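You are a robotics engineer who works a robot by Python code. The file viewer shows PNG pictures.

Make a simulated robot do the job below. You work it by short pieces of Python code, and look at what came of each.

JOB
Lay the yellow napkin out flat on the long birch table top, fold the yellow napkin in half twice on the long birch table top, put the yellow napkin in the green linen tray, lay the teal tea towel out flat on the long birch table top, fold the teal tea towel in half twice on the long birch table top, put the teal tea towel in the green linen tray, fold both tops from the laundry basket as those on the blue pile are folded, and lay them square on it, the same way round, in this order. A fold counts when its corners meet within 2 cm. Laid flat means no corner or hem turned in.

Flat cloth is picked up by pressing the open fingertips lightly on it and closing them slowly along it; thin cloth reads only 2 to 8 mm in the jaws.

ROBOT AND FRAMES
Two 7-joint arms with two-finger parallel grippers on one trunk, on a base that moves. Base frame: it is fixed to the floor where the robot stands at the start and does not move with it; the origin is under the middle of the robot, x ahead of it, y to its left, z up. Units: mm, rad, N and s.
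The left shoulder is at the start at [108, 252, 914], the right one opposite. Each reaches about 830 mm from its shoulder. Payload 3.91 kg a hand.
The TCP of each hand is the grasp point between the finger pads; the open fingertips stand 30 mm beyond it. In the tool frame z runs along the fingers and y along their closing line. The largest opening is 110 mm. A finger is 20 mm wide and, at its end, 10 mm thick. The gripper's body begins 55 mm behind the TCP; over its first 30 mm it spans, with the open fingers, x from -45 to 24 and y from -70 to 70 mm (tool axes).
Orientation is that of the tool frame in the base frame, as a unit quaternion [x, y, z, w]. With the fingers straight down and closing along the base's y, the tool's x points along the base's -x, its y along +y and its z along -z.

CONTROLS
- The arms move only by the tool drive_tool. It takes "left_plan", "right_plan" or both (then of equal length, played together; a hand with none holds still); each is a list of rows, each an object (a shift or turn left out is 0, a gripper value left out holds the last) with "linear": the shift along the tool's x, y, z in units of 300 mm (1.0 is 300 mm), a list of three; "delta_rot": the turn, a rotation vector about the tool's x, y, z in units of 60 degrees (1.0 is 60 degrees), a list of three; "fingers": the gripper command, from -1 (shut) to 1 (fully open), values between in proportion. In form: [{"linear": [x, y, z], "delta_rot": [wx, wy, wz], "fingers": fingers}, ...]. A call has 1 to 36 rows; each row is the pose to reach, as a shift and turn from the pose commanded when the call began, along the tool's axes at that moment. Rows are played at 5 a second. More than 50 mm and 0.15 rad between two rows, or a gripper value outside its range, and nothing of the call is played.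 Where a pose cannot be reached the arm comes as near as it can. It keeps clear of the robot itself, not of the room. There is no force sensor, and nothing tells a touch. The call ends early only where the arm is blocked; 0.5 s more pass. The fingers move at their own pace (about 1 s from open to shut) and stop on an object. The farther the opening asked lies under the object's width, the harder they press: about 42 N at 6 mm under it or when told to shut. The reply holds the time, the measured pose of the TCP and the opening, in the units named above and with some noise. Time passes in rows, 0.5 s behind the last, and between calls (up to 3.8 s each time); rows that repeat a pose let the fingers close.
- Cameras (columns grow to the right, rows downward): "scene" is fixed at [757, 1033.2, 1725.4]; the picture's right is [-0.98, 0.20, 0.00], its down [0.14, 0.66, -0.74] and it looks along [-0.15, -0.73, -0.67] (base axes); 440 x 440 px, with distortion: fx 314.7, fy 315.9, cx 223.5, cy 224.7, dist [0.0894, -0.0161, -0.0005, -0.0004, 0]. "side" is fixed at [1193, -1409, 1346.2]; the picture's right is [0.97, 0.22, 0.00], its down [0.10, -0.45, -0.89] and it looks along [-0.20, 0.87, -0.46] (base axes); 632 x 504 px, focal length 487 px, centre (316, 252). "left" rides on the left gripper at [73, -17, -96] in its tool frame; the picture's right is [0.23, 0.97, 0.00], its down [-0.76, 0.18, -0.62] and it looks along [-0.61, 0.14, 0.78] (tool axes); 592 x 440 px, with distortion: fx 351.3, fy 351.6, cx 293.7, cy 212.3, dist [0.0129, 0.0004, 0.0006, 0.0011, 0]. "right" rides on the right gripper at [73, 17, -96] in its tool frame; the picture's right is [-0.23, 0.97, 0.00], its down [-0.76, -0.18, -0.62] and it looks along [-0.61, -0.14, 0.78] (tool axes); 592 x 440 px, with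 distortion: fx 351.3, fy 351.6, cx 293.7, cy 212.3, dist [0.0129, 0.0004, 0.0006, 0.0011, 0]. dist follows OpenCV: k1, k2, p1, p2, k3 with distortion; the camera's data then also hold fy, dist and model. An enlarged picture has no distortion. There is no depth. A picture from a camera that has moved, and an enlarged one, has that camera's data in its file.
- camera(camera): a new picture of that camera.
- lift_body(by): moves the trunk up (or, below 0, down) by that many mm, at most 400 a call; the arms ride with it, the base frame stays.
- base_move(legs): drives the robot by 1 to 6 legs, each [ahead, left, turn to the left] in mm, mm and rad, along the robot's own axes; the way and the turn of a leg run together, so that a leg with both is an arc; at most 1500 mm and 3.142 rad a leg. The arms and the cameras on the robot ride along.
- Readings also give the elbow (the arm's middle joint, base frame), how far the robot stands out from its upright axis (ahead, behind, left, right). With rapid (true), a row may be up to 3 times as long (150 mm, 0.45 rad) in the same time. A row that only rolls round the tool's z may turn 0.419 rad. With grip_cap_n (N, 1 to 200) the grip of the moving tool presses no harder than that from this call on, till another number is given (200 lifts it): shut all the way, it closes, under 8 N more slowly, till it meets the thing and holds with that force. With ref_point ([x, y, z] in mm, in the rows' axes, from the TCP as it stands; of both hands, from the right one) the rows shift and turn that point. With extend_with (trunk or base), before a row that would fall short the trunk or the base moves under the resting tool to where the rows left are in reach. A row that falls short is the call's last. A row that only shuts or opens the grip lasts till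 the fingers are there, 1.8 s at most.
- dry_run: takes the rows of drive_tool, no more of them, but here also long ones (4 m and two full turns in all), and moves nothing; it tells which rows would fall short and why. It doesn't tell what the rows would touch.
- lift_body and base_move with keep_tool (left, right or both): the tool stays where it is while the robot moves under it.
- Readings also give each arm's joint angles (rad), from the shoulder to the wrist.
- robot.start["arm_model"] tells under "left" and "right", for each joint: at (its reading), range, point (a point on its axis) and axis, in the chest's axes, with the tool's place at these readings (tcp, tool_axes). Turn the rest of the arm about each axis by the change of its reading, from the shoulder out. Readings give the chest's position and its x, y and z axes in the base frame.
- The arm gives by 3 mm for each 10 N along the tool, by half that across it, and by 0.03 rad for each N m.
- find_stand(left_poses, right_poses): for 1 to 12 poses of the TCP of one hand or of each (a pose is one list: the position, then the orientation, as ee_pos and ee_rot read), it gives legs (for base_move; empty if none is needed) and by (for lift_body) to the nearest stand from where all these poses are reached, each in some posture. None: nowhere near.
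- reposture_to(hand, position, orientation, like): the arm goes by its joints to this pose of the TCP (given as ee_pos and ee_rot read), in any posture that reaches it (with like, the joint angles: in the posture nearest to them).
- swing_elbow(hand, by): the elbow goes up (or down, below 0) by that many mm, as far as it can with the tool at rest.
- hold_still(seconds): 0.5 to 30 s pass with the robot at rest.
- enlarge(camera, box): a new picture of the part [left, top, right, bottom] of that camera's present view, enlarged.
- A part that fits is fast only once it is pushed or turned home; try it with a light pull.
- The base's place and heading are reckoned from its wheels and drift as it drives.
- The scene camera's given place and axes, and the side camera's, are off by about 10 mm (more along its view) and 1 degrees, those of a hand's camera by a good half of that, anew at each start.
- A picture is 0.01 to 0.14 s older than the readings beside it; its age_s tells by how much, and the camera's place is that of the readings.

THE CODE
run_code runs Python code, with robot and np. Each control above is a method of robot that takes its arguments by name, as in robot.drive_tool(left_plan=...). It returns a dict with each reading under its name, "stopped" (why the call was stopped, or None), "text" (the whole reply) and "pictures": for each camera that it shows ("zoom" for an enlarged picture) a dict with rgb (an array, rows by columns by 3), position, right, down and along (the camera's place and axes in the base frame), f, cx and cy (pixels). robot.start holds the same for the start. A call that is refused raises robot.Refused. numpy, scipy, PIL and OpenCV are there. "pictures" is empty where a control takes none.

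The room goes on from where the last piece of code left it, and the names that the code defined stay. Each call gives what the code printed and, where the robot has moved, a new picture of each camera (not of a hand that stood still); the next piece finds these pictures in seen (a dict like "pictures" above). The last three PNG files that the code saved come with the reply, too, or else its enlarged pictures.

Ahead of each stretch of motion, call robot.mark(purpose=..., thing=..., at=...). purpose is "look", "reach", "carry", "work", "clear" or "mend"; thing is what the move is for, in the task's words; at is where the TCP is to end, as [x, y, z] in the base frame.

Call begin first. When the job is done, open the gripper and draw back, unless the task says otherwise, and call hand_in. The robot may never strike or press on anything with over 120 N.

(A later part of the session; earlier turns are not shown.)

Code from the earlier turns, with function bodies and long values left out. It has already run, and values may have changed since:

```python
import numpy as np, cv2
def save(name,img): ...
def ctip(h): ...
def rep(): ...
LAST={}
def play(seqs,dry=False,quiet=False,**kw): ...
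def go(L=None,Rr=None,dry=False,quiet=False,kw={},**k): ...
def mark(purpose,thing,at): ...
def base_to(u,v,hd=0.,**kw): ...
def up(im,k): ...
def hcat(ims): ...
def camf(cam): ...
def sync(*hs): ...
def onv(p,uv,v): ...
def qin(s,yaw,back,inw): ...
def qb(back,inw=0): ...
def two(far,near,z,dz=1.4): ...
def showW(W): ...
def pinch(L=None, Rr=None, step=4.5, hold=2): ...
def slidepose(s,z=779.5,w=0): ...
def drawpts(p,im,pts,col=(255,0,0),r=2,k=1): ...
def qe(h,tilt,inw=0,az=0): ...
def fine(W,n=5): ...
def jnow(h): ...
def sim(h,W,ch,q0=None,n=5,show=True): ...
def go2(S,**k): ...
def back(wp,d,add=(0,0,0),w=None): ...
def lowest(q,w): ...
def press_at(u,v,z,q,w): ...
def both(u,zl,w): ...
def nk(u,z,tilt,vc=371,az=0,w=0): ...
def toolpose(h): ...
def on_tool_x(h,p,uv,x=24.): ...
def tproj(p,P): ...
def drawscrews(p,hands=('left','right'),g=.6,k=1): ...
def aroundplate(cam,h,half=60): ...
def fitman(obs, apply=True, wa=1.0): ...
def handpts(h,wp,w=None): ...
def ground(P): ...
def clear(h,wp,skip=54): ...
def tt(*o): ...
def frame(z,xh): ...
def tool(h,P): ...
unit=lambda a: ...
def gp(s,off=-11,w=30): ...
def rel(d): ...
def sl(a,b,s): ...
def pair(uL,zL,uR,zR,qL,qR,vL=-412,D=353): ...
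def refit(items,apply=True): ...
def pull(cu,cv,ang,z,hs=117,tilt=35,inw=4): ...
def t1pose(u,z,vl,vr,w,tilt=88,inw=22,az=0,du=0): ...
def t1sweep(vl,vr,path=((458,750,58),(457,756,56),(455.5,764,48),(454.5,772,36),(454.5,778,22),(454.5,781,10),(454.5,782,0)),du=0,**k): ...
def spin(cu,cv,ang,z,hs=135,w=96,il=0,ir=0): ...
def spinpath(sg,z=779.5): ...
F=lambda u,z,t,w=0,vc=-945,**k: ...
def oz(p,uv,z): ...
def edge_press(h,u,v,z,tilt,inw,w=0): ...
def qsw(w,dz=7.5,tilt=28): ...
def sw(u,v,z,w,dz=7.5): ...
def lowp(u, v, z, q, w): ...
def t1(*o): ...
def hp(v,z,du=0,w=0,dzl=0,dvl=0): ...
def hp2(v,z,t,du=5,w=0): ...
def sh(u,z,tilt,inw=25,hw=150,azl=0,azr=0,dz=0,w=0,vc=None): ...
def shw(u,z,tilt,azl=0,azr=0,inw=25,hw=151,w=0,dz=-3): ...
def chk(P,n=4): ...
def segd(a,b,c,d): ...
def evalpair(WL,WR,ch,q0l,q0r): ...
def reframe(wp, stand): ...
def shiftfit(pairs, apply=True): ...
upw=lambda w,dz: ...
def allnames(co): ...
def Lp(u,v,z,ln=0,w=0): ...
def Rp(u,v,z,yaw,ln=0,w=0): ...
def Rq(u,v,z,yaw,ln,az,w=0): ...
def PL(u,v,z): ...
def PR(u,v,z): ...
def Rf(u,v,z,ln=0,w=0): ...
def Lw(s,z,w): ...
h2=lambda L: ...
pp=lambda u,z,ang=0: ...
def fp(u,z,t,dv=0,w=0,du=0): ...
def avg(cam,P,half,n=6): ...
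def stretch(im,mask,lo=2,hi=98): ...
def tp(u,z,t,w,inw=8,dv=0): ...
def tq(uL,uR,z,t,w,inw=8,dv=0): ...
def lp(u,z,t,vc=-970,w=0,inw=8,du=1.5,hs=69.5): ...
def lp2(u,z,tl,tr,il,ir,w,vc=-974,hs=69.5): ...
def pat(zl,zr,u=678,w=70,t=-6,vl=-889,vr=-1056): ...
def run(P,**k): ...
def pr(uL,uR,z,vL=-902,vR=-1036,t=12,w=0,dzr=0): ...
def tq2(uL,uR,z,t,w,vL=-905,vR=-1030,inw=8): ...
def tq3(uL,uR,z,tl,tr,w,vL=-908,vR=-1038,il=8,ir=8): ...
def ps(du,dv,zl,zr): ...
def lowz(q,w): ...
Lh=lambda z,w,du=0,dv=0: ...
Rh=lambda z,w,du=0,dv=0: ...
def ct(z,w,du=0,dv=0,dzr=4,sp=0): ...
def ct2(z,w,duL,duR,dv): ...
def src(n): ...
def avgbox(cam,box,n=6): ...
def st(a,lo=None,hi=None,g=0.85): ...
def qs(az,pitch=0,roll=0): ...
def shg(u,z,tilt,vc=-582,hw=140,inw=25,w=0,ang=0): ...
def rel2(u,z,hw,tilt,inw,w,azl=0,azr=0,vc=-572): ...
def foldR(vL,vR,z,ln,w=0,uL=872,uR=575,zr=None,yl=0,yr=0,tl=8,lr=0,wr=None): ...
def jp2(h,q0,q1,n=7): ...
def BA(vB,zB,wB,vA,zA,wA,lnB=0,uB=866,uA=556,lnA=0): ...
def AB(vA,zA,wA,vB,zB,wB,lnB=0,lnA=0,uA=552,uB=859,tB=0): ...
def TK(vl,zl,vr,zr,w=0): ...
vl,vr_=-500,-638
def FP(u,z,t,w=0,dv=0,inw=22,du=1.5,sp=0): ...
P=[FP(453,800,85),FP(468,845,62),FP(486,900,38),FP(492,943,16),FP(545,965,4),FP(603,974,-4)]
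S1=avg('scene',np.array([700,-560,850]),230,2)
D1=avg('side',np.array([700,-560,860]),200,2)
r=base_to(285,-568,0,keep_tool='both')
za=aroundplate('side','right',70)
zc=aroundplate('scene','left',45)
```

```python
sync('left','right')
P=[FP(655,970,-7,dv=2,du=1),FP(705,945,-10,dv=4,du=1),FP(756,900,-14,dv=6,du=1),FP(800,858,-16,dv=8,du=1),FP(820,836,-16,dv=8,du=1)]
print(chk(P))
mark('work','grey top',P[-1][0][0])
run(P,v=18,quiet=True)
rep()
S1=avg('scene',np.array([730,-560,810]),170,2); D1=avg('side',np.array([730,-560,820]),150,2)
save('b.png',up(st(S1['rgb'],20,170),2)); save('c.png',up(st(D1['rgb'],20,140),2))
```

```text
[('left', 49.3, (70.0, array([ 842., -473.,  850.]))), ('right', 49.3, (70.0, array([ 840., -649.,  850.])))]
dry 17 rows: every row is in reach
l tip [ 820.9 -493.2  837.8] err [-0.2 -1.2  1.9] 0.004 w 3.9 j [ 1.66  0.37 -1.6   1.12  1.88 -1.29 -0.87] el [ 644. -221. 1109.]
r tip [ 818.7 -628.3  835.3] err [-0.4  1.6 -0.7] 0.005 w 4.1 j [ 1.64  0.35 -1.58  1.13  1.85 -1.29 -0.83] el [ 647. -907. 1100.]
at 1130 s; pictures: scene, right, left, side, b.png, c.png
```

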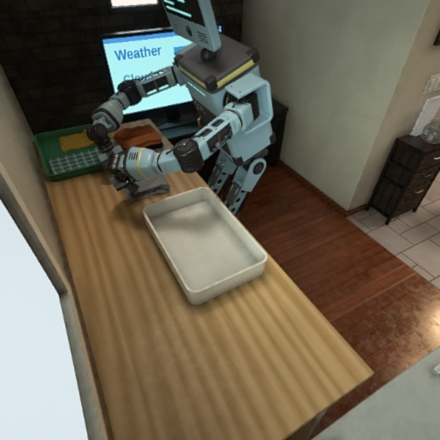

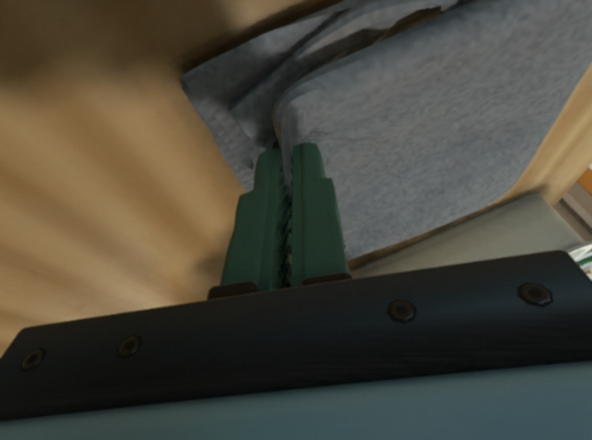

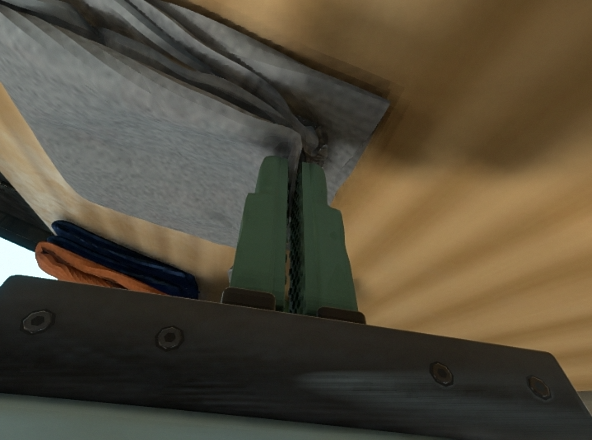

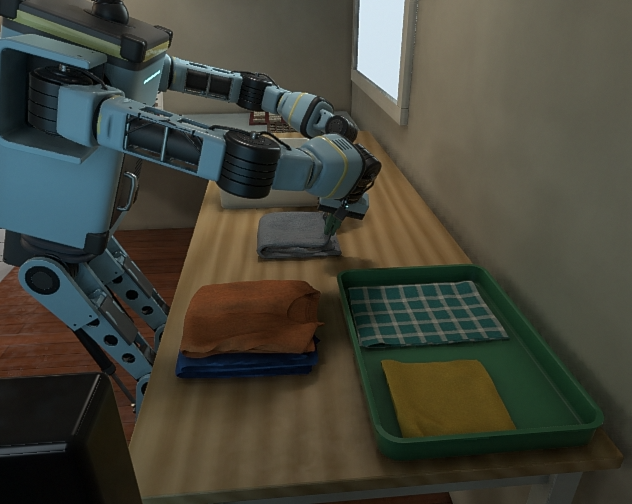

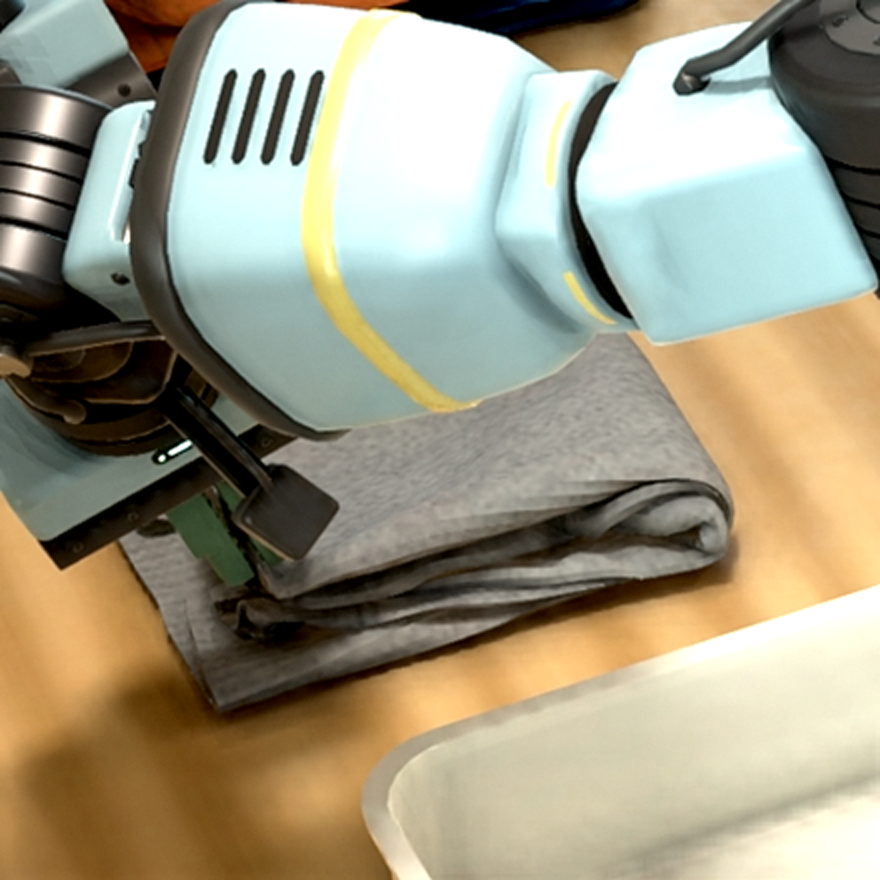

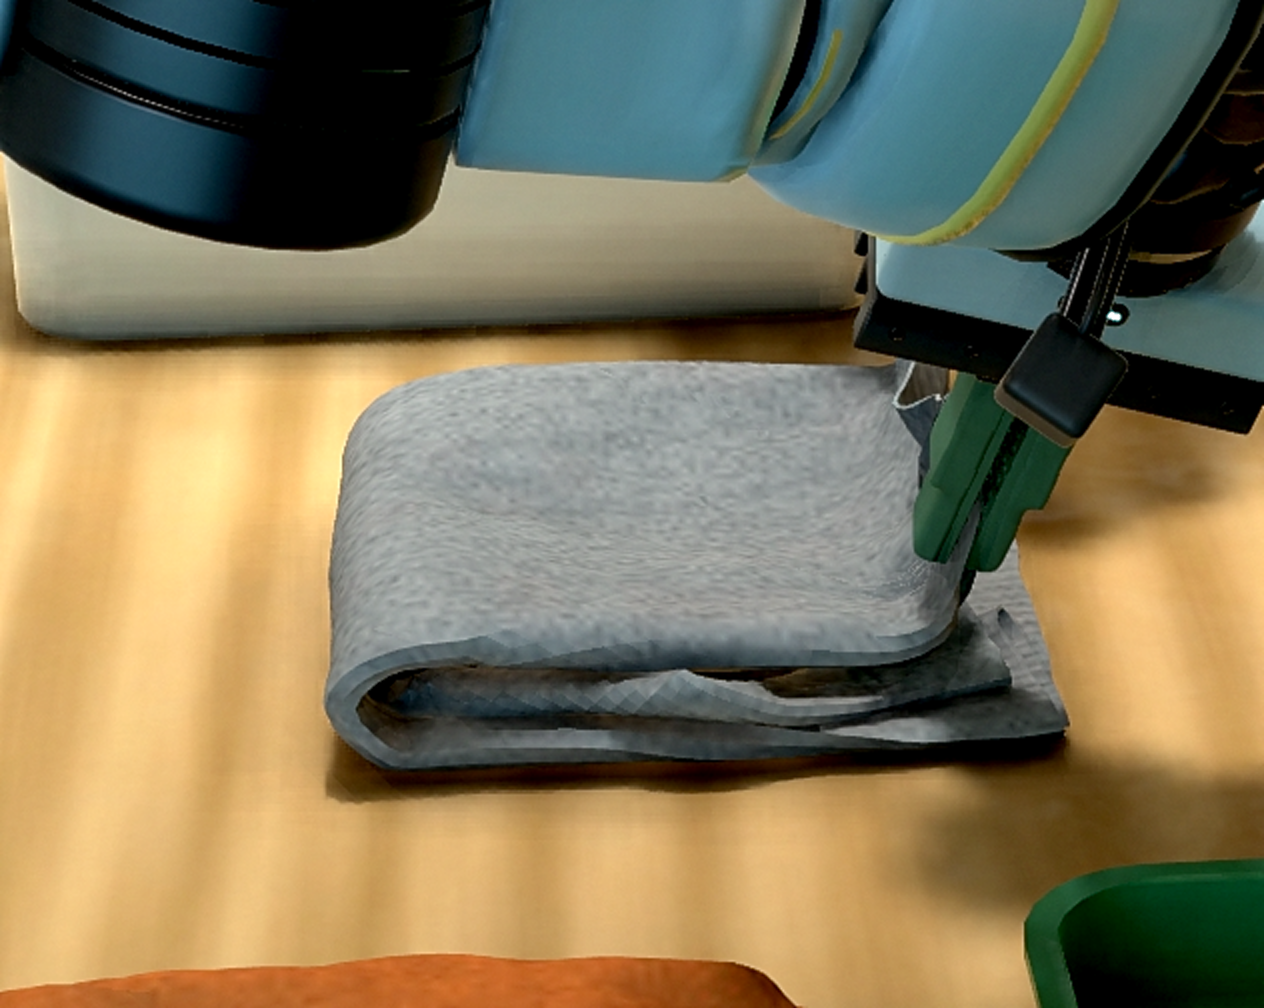

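```python
print('nose R',onv(D1,(327/2,705/2),-658),'nose L',onv(S1,(732/2,520/2),-478))
print('hem',tt((S1,217,708),(camf('left'),2*390,2*101)),oz(D1,(1067/2,725/2),788), oz(S1,(217/2,708/2),789))
print('top edge R',[np.round(onv(D1,(x/2,y/2),-655)) for x,y in ((450,660),(650,665),(850,665))])
print('top edge L',[np.round(onv(S1,(x/2,y/2),-478)) for x,y in ((660,482),(480,535),(320,585))])
```

```text
nose R [ 640.4 -658.   807.8] nose L [ 644.7 -478.   794.4]
hem (array([ 848.6, -475.2,  785.7]), array([1.1, 1.1])) [ 848.3 -652.5  788. ] [ 848.5 -469.3  789. ]
top edge R [array([ 675., -655.,  819.]), array([ 730., -655.,  814.]), array([ 786., -655.,  812.])]
top edge L [array([ 670., -478.,  821.]), array([ 741., -478.,  822.]), array([ 801., -478.,  821.])]
at 1130 s; pictures: none, as the robot has not moved
```

```python
P=[FP(826,824,-17,dv=8,du=1),FP(829,817,-18,dv=8,du=1),FP(834,817,-18,w=14,dv=8,du=1),FP(846,824,-14,w=20,dv=8,du=1),FP(858,840,-8,w=22,dv=8,du=1,sp=3),FP(850,890,0,w=28,dv=8,du=1,sp=8)]
print(chk(P))
mark('clear','grey top',P[-1][0][0])
run(P,v=14,vw=6,quiet=True)
rep()
S1=avg('scene',np.array([750,-560,810]),170,2); D1=avg('side',np.array([750,-560,820]),150,2)
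save('b.png',up(st(S1['rgb'],20,170),2)); save('c.png',up(st(D1['rgb'],20,140),2))
```

```text
[('left', 27.9, (48.1, array([ 863., -473.,  828.]))), ('right', 27.9, (48.1, array([ 861., -649.,  828.])))]
dry 11 rows: every row is in reach
l tip [ 850.6 -485.6  891.2] err [-0.4 -1.6  1.2] 0.004 w 27.0 j [ 1.76  0.49 -1.61  1.38  1.71 -1.14 -0.75] el [ 637. -183. 1140.]
r tip [ 849.7 -636.8  890.6] err [0.7 1.2 0.6] 0.003 w 28.0 j [ 1.75  0.46 -1.59  1.36  1.69 -1.14 -0.73] el [ 641. -942. 1137.]
at 1133 s; pictures: scene, right, left, side, b.png, c.png
```

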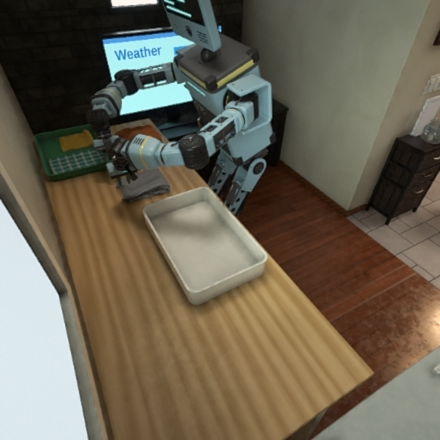

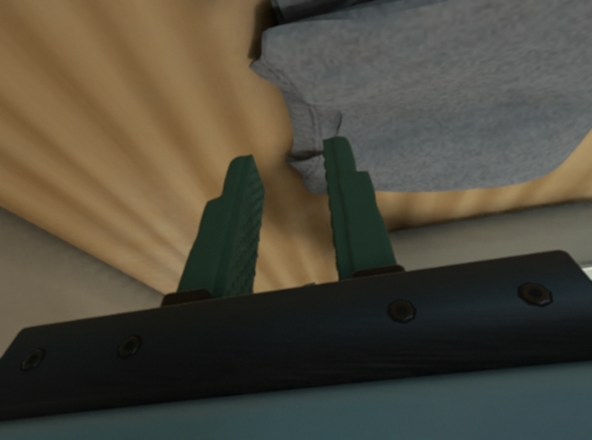

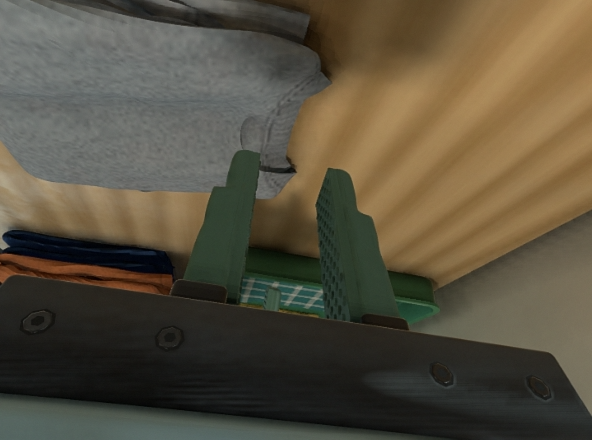

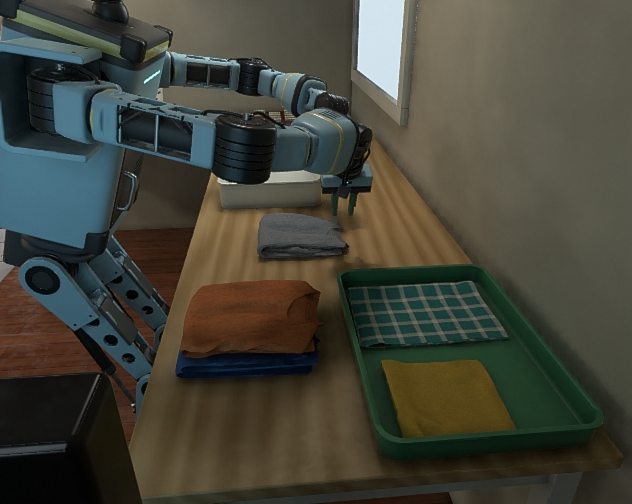

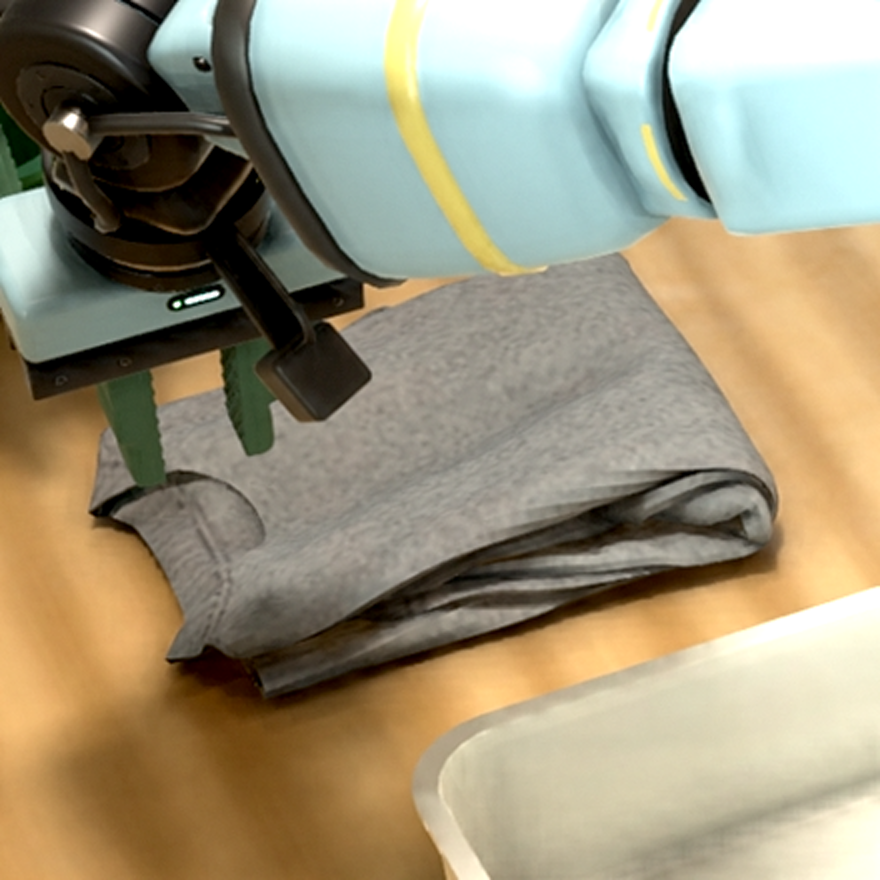

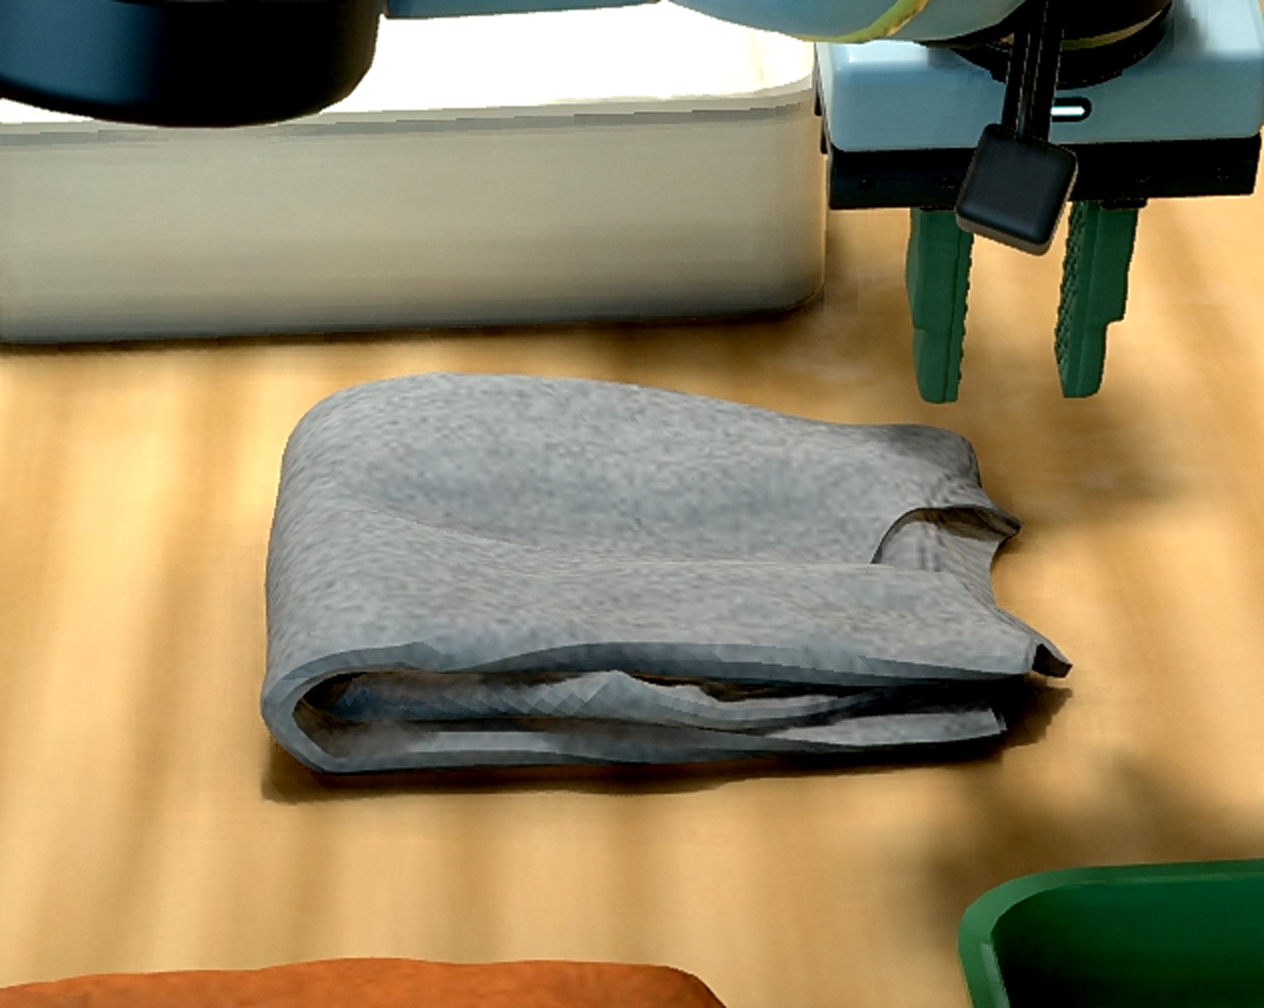

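```python
lz=avgbox('left',[230,0,380,111],3); rz=avgbox('right',[200,0,350,111],3)
save('a.png',up(st(lz['rgb'],10,140),2)); save('b.png',up(st(rz['rgb'],10,140),2))
S3=avg('scene',np.array([850,-490,795]),45,6); D3=avg('side',np.array([850,-640,795]),40,4)
save('c.png',hcat([up(st(S3['rgb'],10,150),2),up(st(D3['rgb'],10,130),2)]))
```

```text
at 1133 s; pictures: a.png, b.png
```

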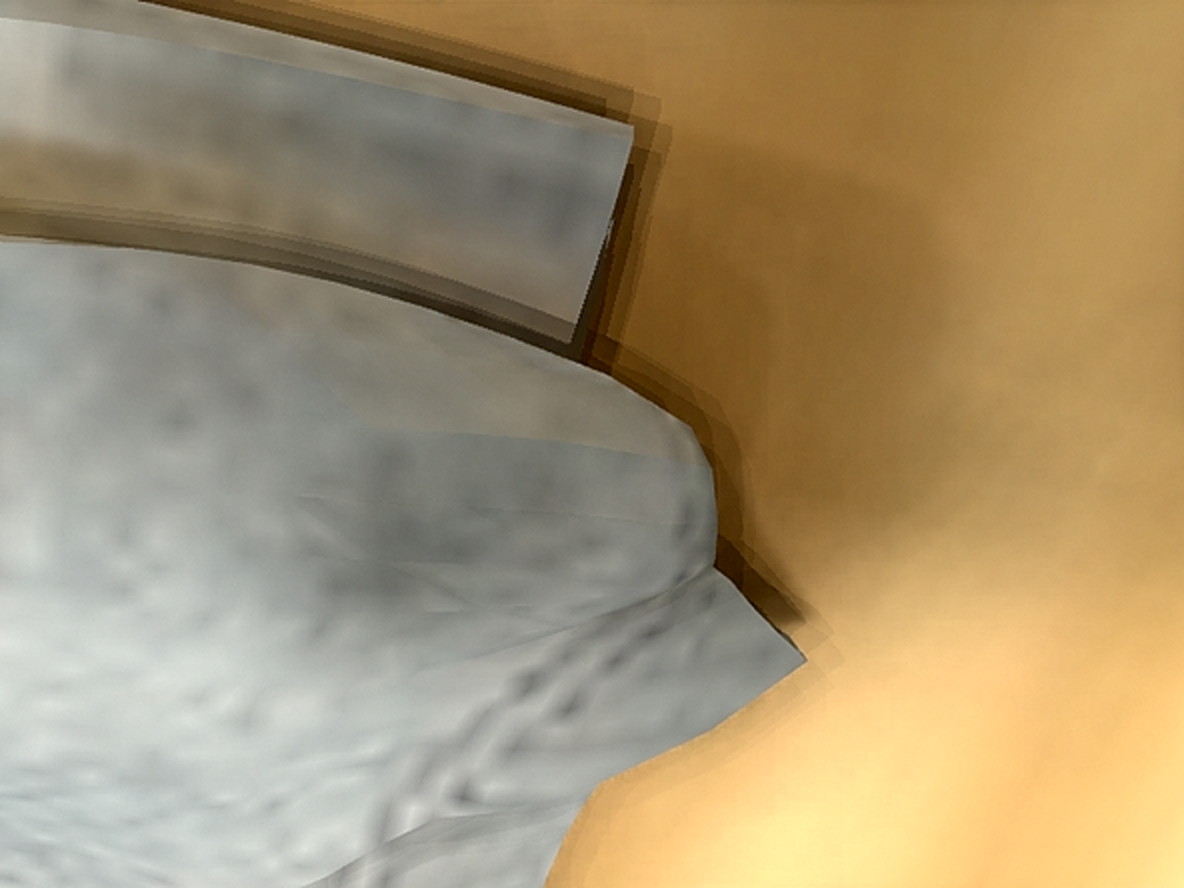

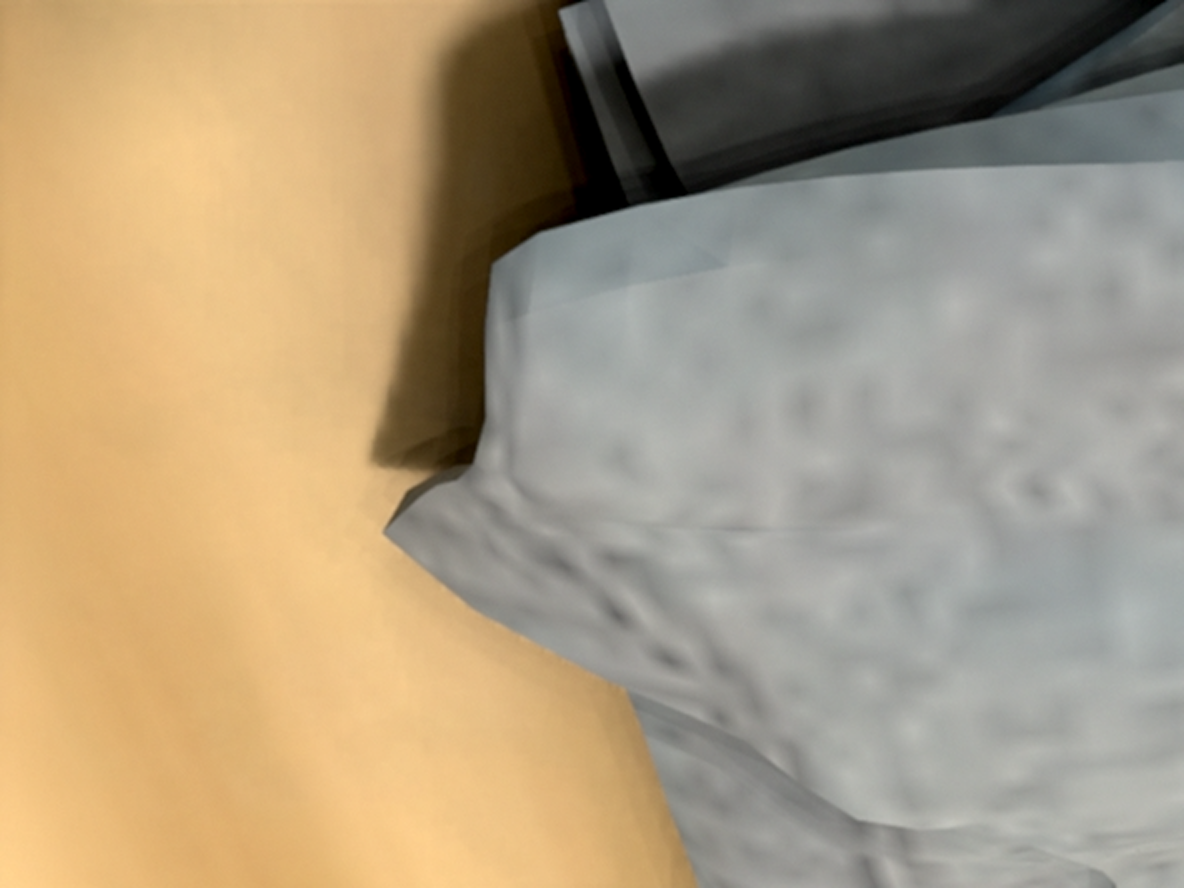

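```python
print('hem L',tt((lz,633,127),(S1,266,697)),'sh L',tt((lz,695,430),(S1,240,657)),'collar L',tt((lz,806,658),(S1,166,659)),tt((S1,166,659),(D1,1020,525)))
print('hem R',tt((rz,560,10),(D1,1005,728)),'sh R',tt((rz,505,255),(D1,1030,668)),'collar R',tt((rz,385,532),(D1,1072,665)),tt((S1,91,513),(D1,1072,665)))
print('nose R',onv(D1,(261/2,705/2),-658),'nose L',onv(S1,(777/2,510/2),-478))
save('a.png',up(st(S3['rgb'],10,150),2)); save('b.png',up(st(D3['rgb'],10,130),2))
```

```text
hem L (array([ 850.8, -475.3,  784.5]), array([2.3, 2.3])) sh L (array([ 857.1, -482.7,  801.9]), array([4.8, 4.8])) collar L (array([ 876.2, -512.3,  787.2]), array([2.4, 2.4])) (array([ 874.4, -511.7,  785.3]), array([0.1, 0.1]))
hem R (array([ 848.8, -652.2,  788.1]), array([0.7, 0.7])) sh R (array([ 855.8, -646.3,  803.8]), array([1.4, 1.4])) collar R (array([ 873.1, -617.1,  789.1]), array([1.1, 1.1])) (array([ 874.5, -611.9,  786.6]), array([0.5, 0.5]))
nose R [ 640.9 -658.   808.8] nose L [ 646.2 -478.   793. ]
at 1133 s; pictures: a.png, b.png
```

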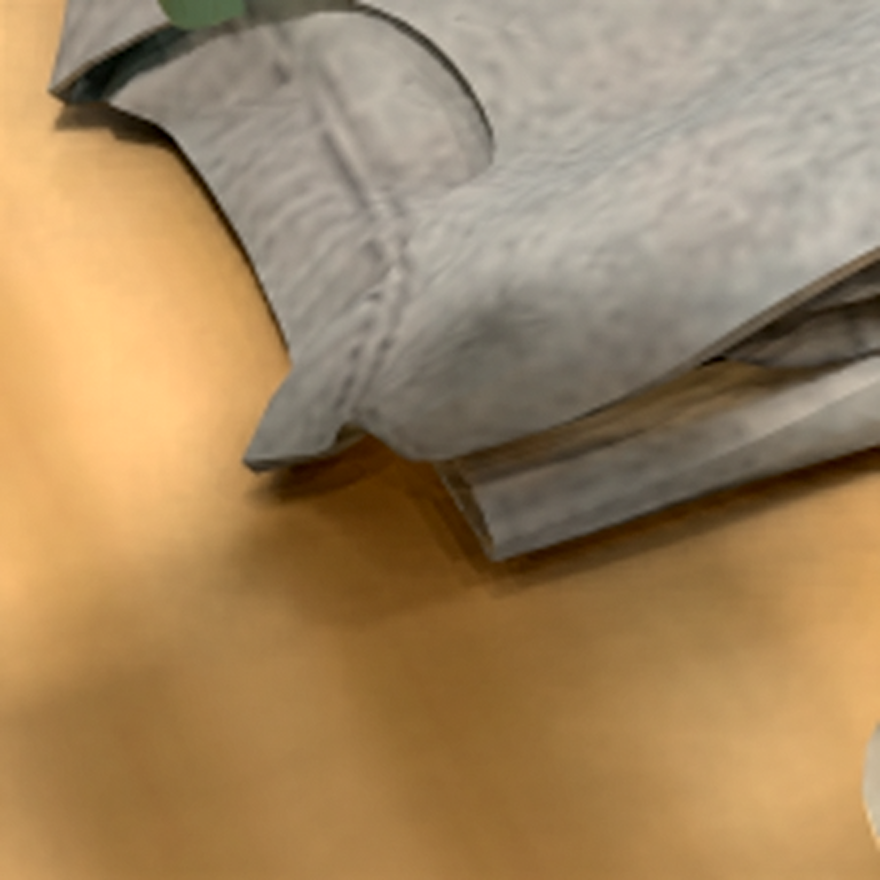

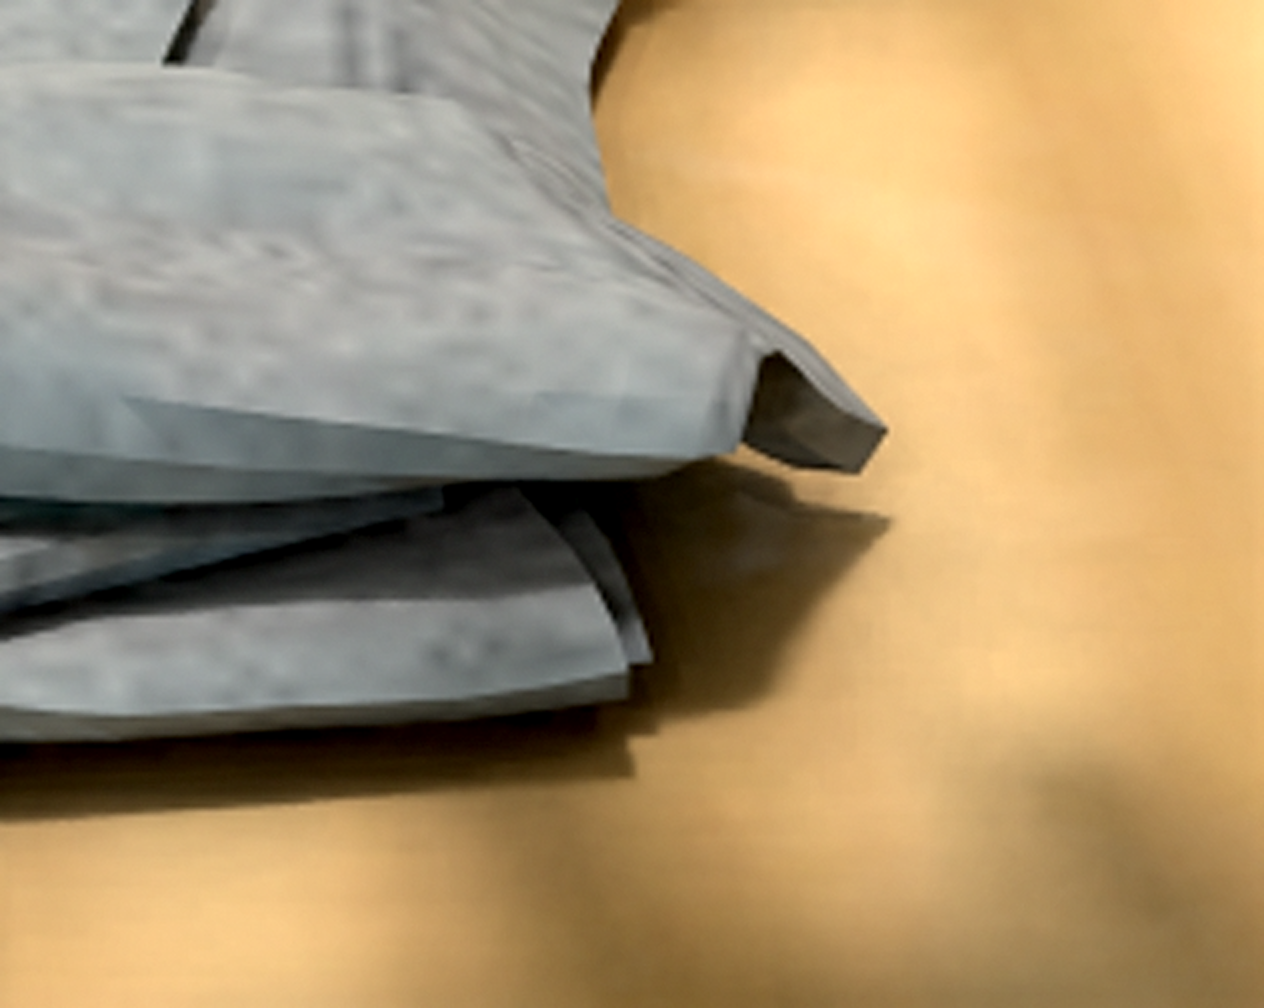

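```python
def GP(u,z,t,w=0,vc=-568,hs=63,inw=8,du=2):
    return ((np.array([u+du,vc+hs,z],float),qe('left',t,inw),w),(np.array([u-du,vc-hs,z],float),qe('right',t,inw),w))
P=[GP(740,880,6,40,hs=70,inw=14),GP(668,850,12,50)]
print(chk(P))
mark('reach','grey top',GP(665,788,12)[0][0])
run(P,v=38,vw=8,quiet=True)
rep()
lz=camf('left'); rz=camf('right'); save('a.png',hcat([up(st(lz['rgb'],10,140),1),up(st(rz['rgb'],10,140),1)]))
D1=avg('side',np.array([670,-590,820]),90,2); save('c.png',up(st(D1['rgb'],20,140),2))
S1=avg('scene',np.array([670,-540,820]),110,2); save('b.png',up(st(S1['rgb'],20,170),2))
```

```text
[('left', 61.1, (84.0, array([ 625., -492.,  864.]))), ('right', 61.1, (84.0, array([ 621., -644.,  864.])))]
dry 7 rows: every row is in reach
l tip [ 671.1 -507.3  850.2] err [ 1.1 -2.2  0.2] 0.001 w 50.2 j [ 1.8   0.51 -1.88  2.15  1.02 -1.23  0.18] el [ 637. -181. 1145.]
r tip [ 667.2 -629.9  849.3] err [ 1.   1.  -0.8] 0.006 w 49.9 j [ 1.78  0.52 -1.87  2.17  1.   -1.24  0.2 ] el [ 633. -960. 1140.]
at 1136 s; pictures: scene, right, left, side, a.png, c.png, b.png
```

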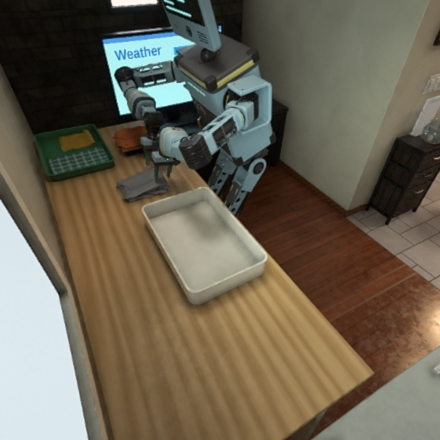

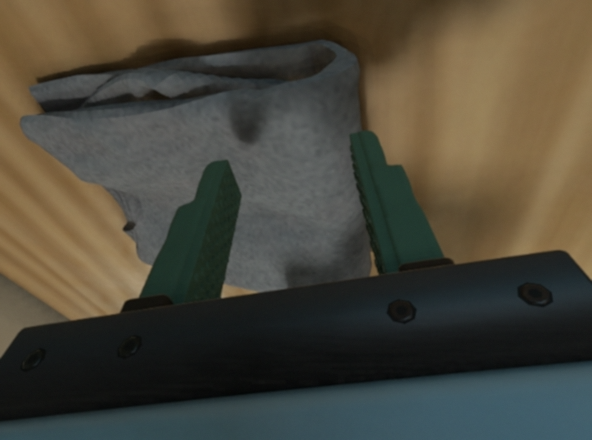

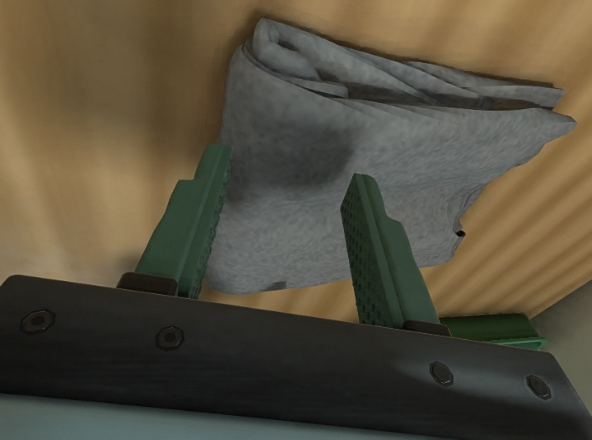

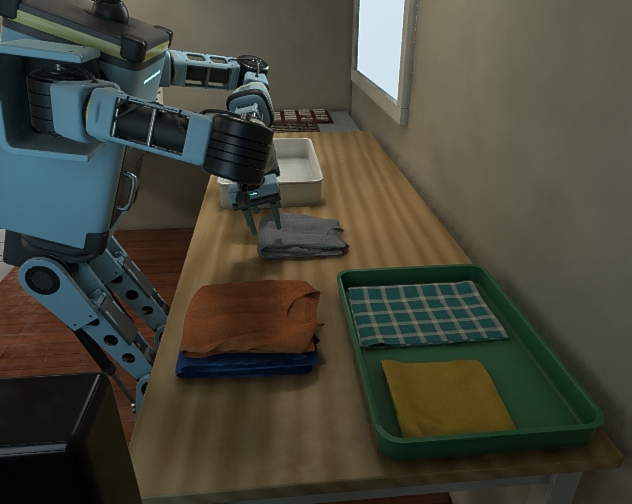

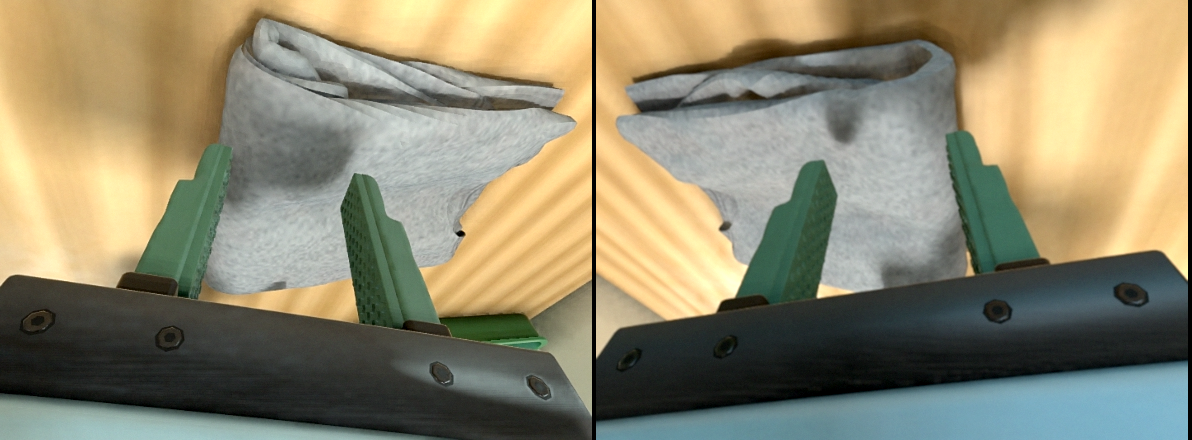

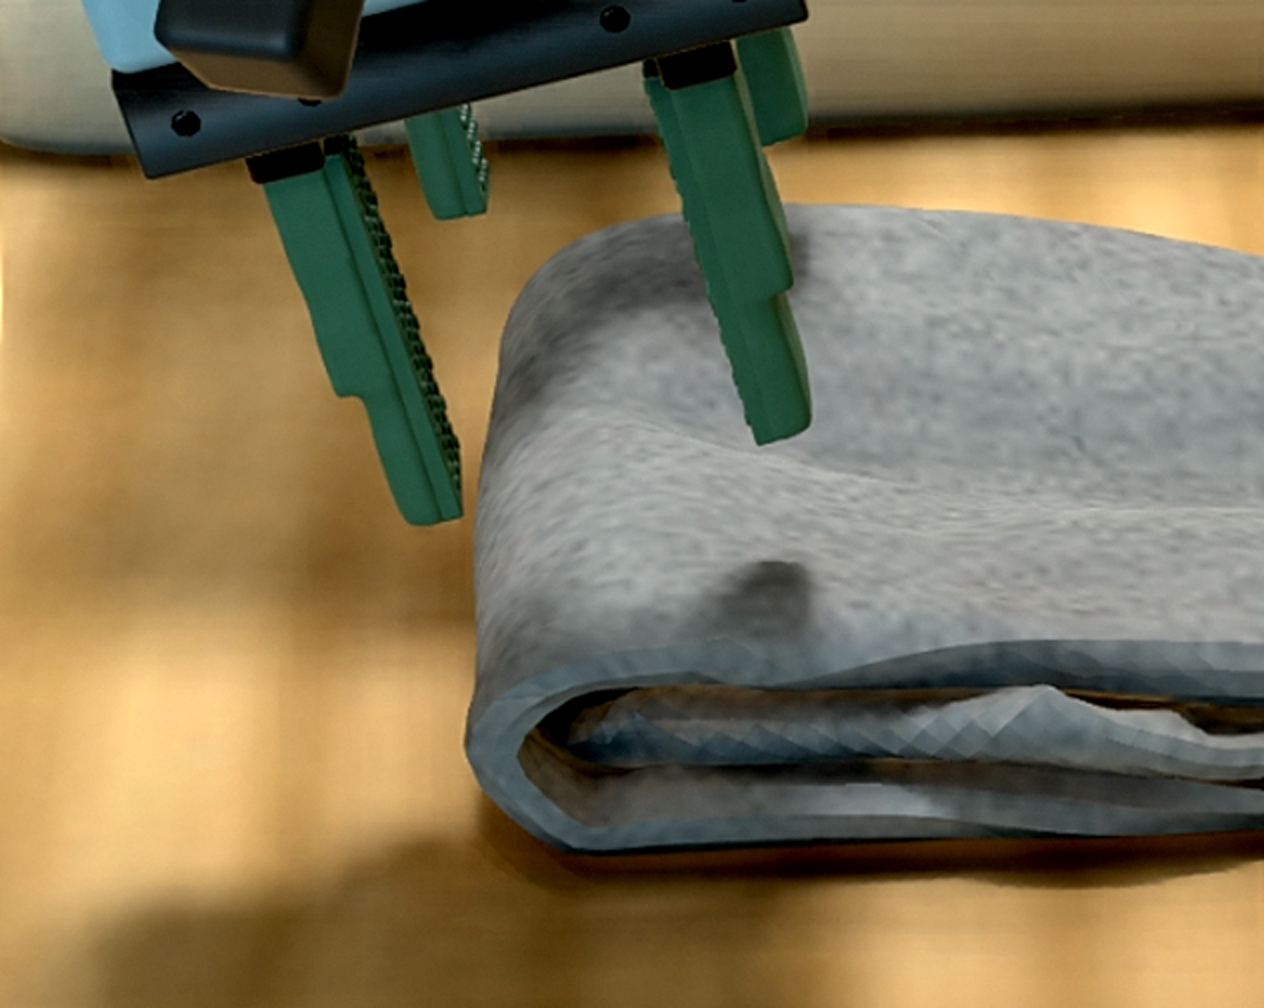

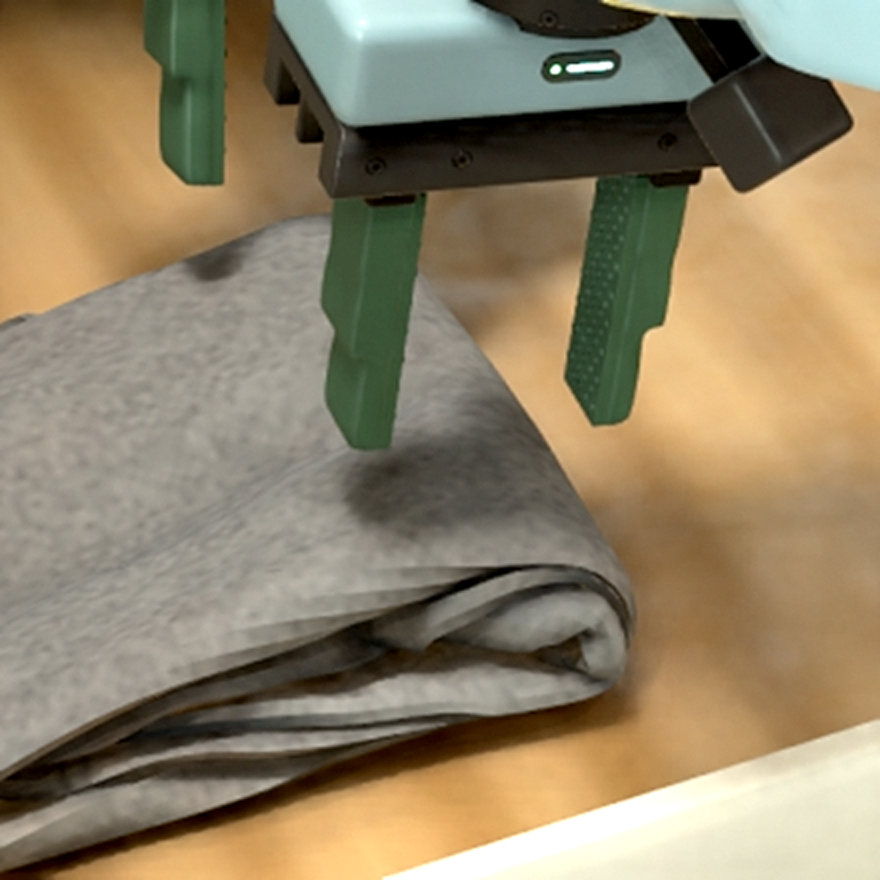

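```python
print('L cam nose',[np.round(oz(lz,p,803),1) for p in ((229,70),(223,110),(219,140))], 'sleeve end',oz(lz,(262,19),790))
print('R cam nose',[np.round(oz(rz,p,803),1) for p in ((358,65),(360,100),(360,128))])
print('side',[np.round(oz(D1,(x/2,y/2),803),1) for x,y in ((466,740),(475,600),(482,470),(497,360))])
print('scene',[np.round(oz(S1,(x/2,y/2),805),1) for x,y in ((636,620),(575,490),(500,375),(430,285))])
```

```text
L cam nose [array([ 647.3, -483.1,  803. ]), array([ 646.4, -503.7,  803. ]), array([ 645.8, -521.9,  803. ])] sleeve end [ 660.8 -463.9  790. ]
R cam nose [array([ 639.8, -650.4,  803. ]), array([ 640.5, -633. ,  803. ]), array([ 641.9, -617.1,  803. ])]
side [array([ 640.3, -646. ,  803. ]), array([ 641.2, -591.3,  803. ]), array([ 641.8, -536.3,  803. ]), array([ 644.1, -486.5,  803. ])]
scene [array([ 649.7, -466. ,  805. ]), array([ 642.2, -523.9,  805. ]), array([ 640. , -580.2,  805. ]), array([ 640.7, -627.6,  805. ])]
at 1136 s; pictures: none, as the robot has not moved
```

```python
P=[GP(660,825,12,50,du=2.7),GP(662,802,12,50,du=2.7),GP(664.5,789.5,12,50,du=2.7)]
print(chk(P))
run(P,v=16,quiet=True)
rep()
D0=avg('side',np.array([740,-590,820]),130,2)
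n=9; seqs={'left':[],'right':[]}
for i in range(n+2):
    s=min(1,(i+1)/n)
    a,b=GP(664.5+9*min(1,s/0.75),789.5-2.5*min(1,s/0.75),12,50*(1-s),du=2.7)
    seqs['left'].append(a); seqs['right'].append(b)
r=play(seqs,quiet=True)
rep()
lz=camf('left'); rz=camf('right'); save('a.png',hcat([up(st(lz['rgb'],10,140),1),up(st(rz['rgb'],10,140),1)]))
D1=avg('side',np.array([740,-590,820]),130,2); save('c.png',up(st(D1['rgb'],20,140),2))
S1=avg('scene',np.array([750,-540,820]),160,2); save('b.png',up(st(S1['rgb'],20,170),2))
```

```text
[('left', 0.6, (23.5, array([ 622., -492.,  804.]))), ('right', 0.6, (23.5, array([ 617., -644.,  804.])))]
dry 5 rows: every row is in reach
l tip [ 667.5 -507.2  792.3] err [ 0.1 -2.2  2.7] 0.008 w 50.3 j [ 1.68  0.49 -1.94  2.07  0.88 -1.17  0.19] el [ 629. -184. 1111.]
r tip [ 664.6 -628.7  790.6] err [2.5 2.2 1. ] 0.010 w 50.0 j [ 1.66  0.49 -1.93  2.08  0.86 -1.18  0.2 ] el [ 631. -952. 1103.]
l tip [ 675.6 -507.1  796.3] err [-0.8 -1.8  9.2] 0.013 w 14.4 j [ 1.69  0.49 -1.93  2.05  0.9  -1.15  0.16] el [ 628. -183. 1111.]
r tip [ 669.5 -629.2  791.9] err [-1.5  1.6  4.8] 0.011 w 12.0 j [ 1.67  0.49 -1.92  2.06  0.88 -1.16  0.18] el [ 630. -952. 1104.]
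at 1144 s; pictures: scene, right, left, side, a.png, c.png, b.png
```

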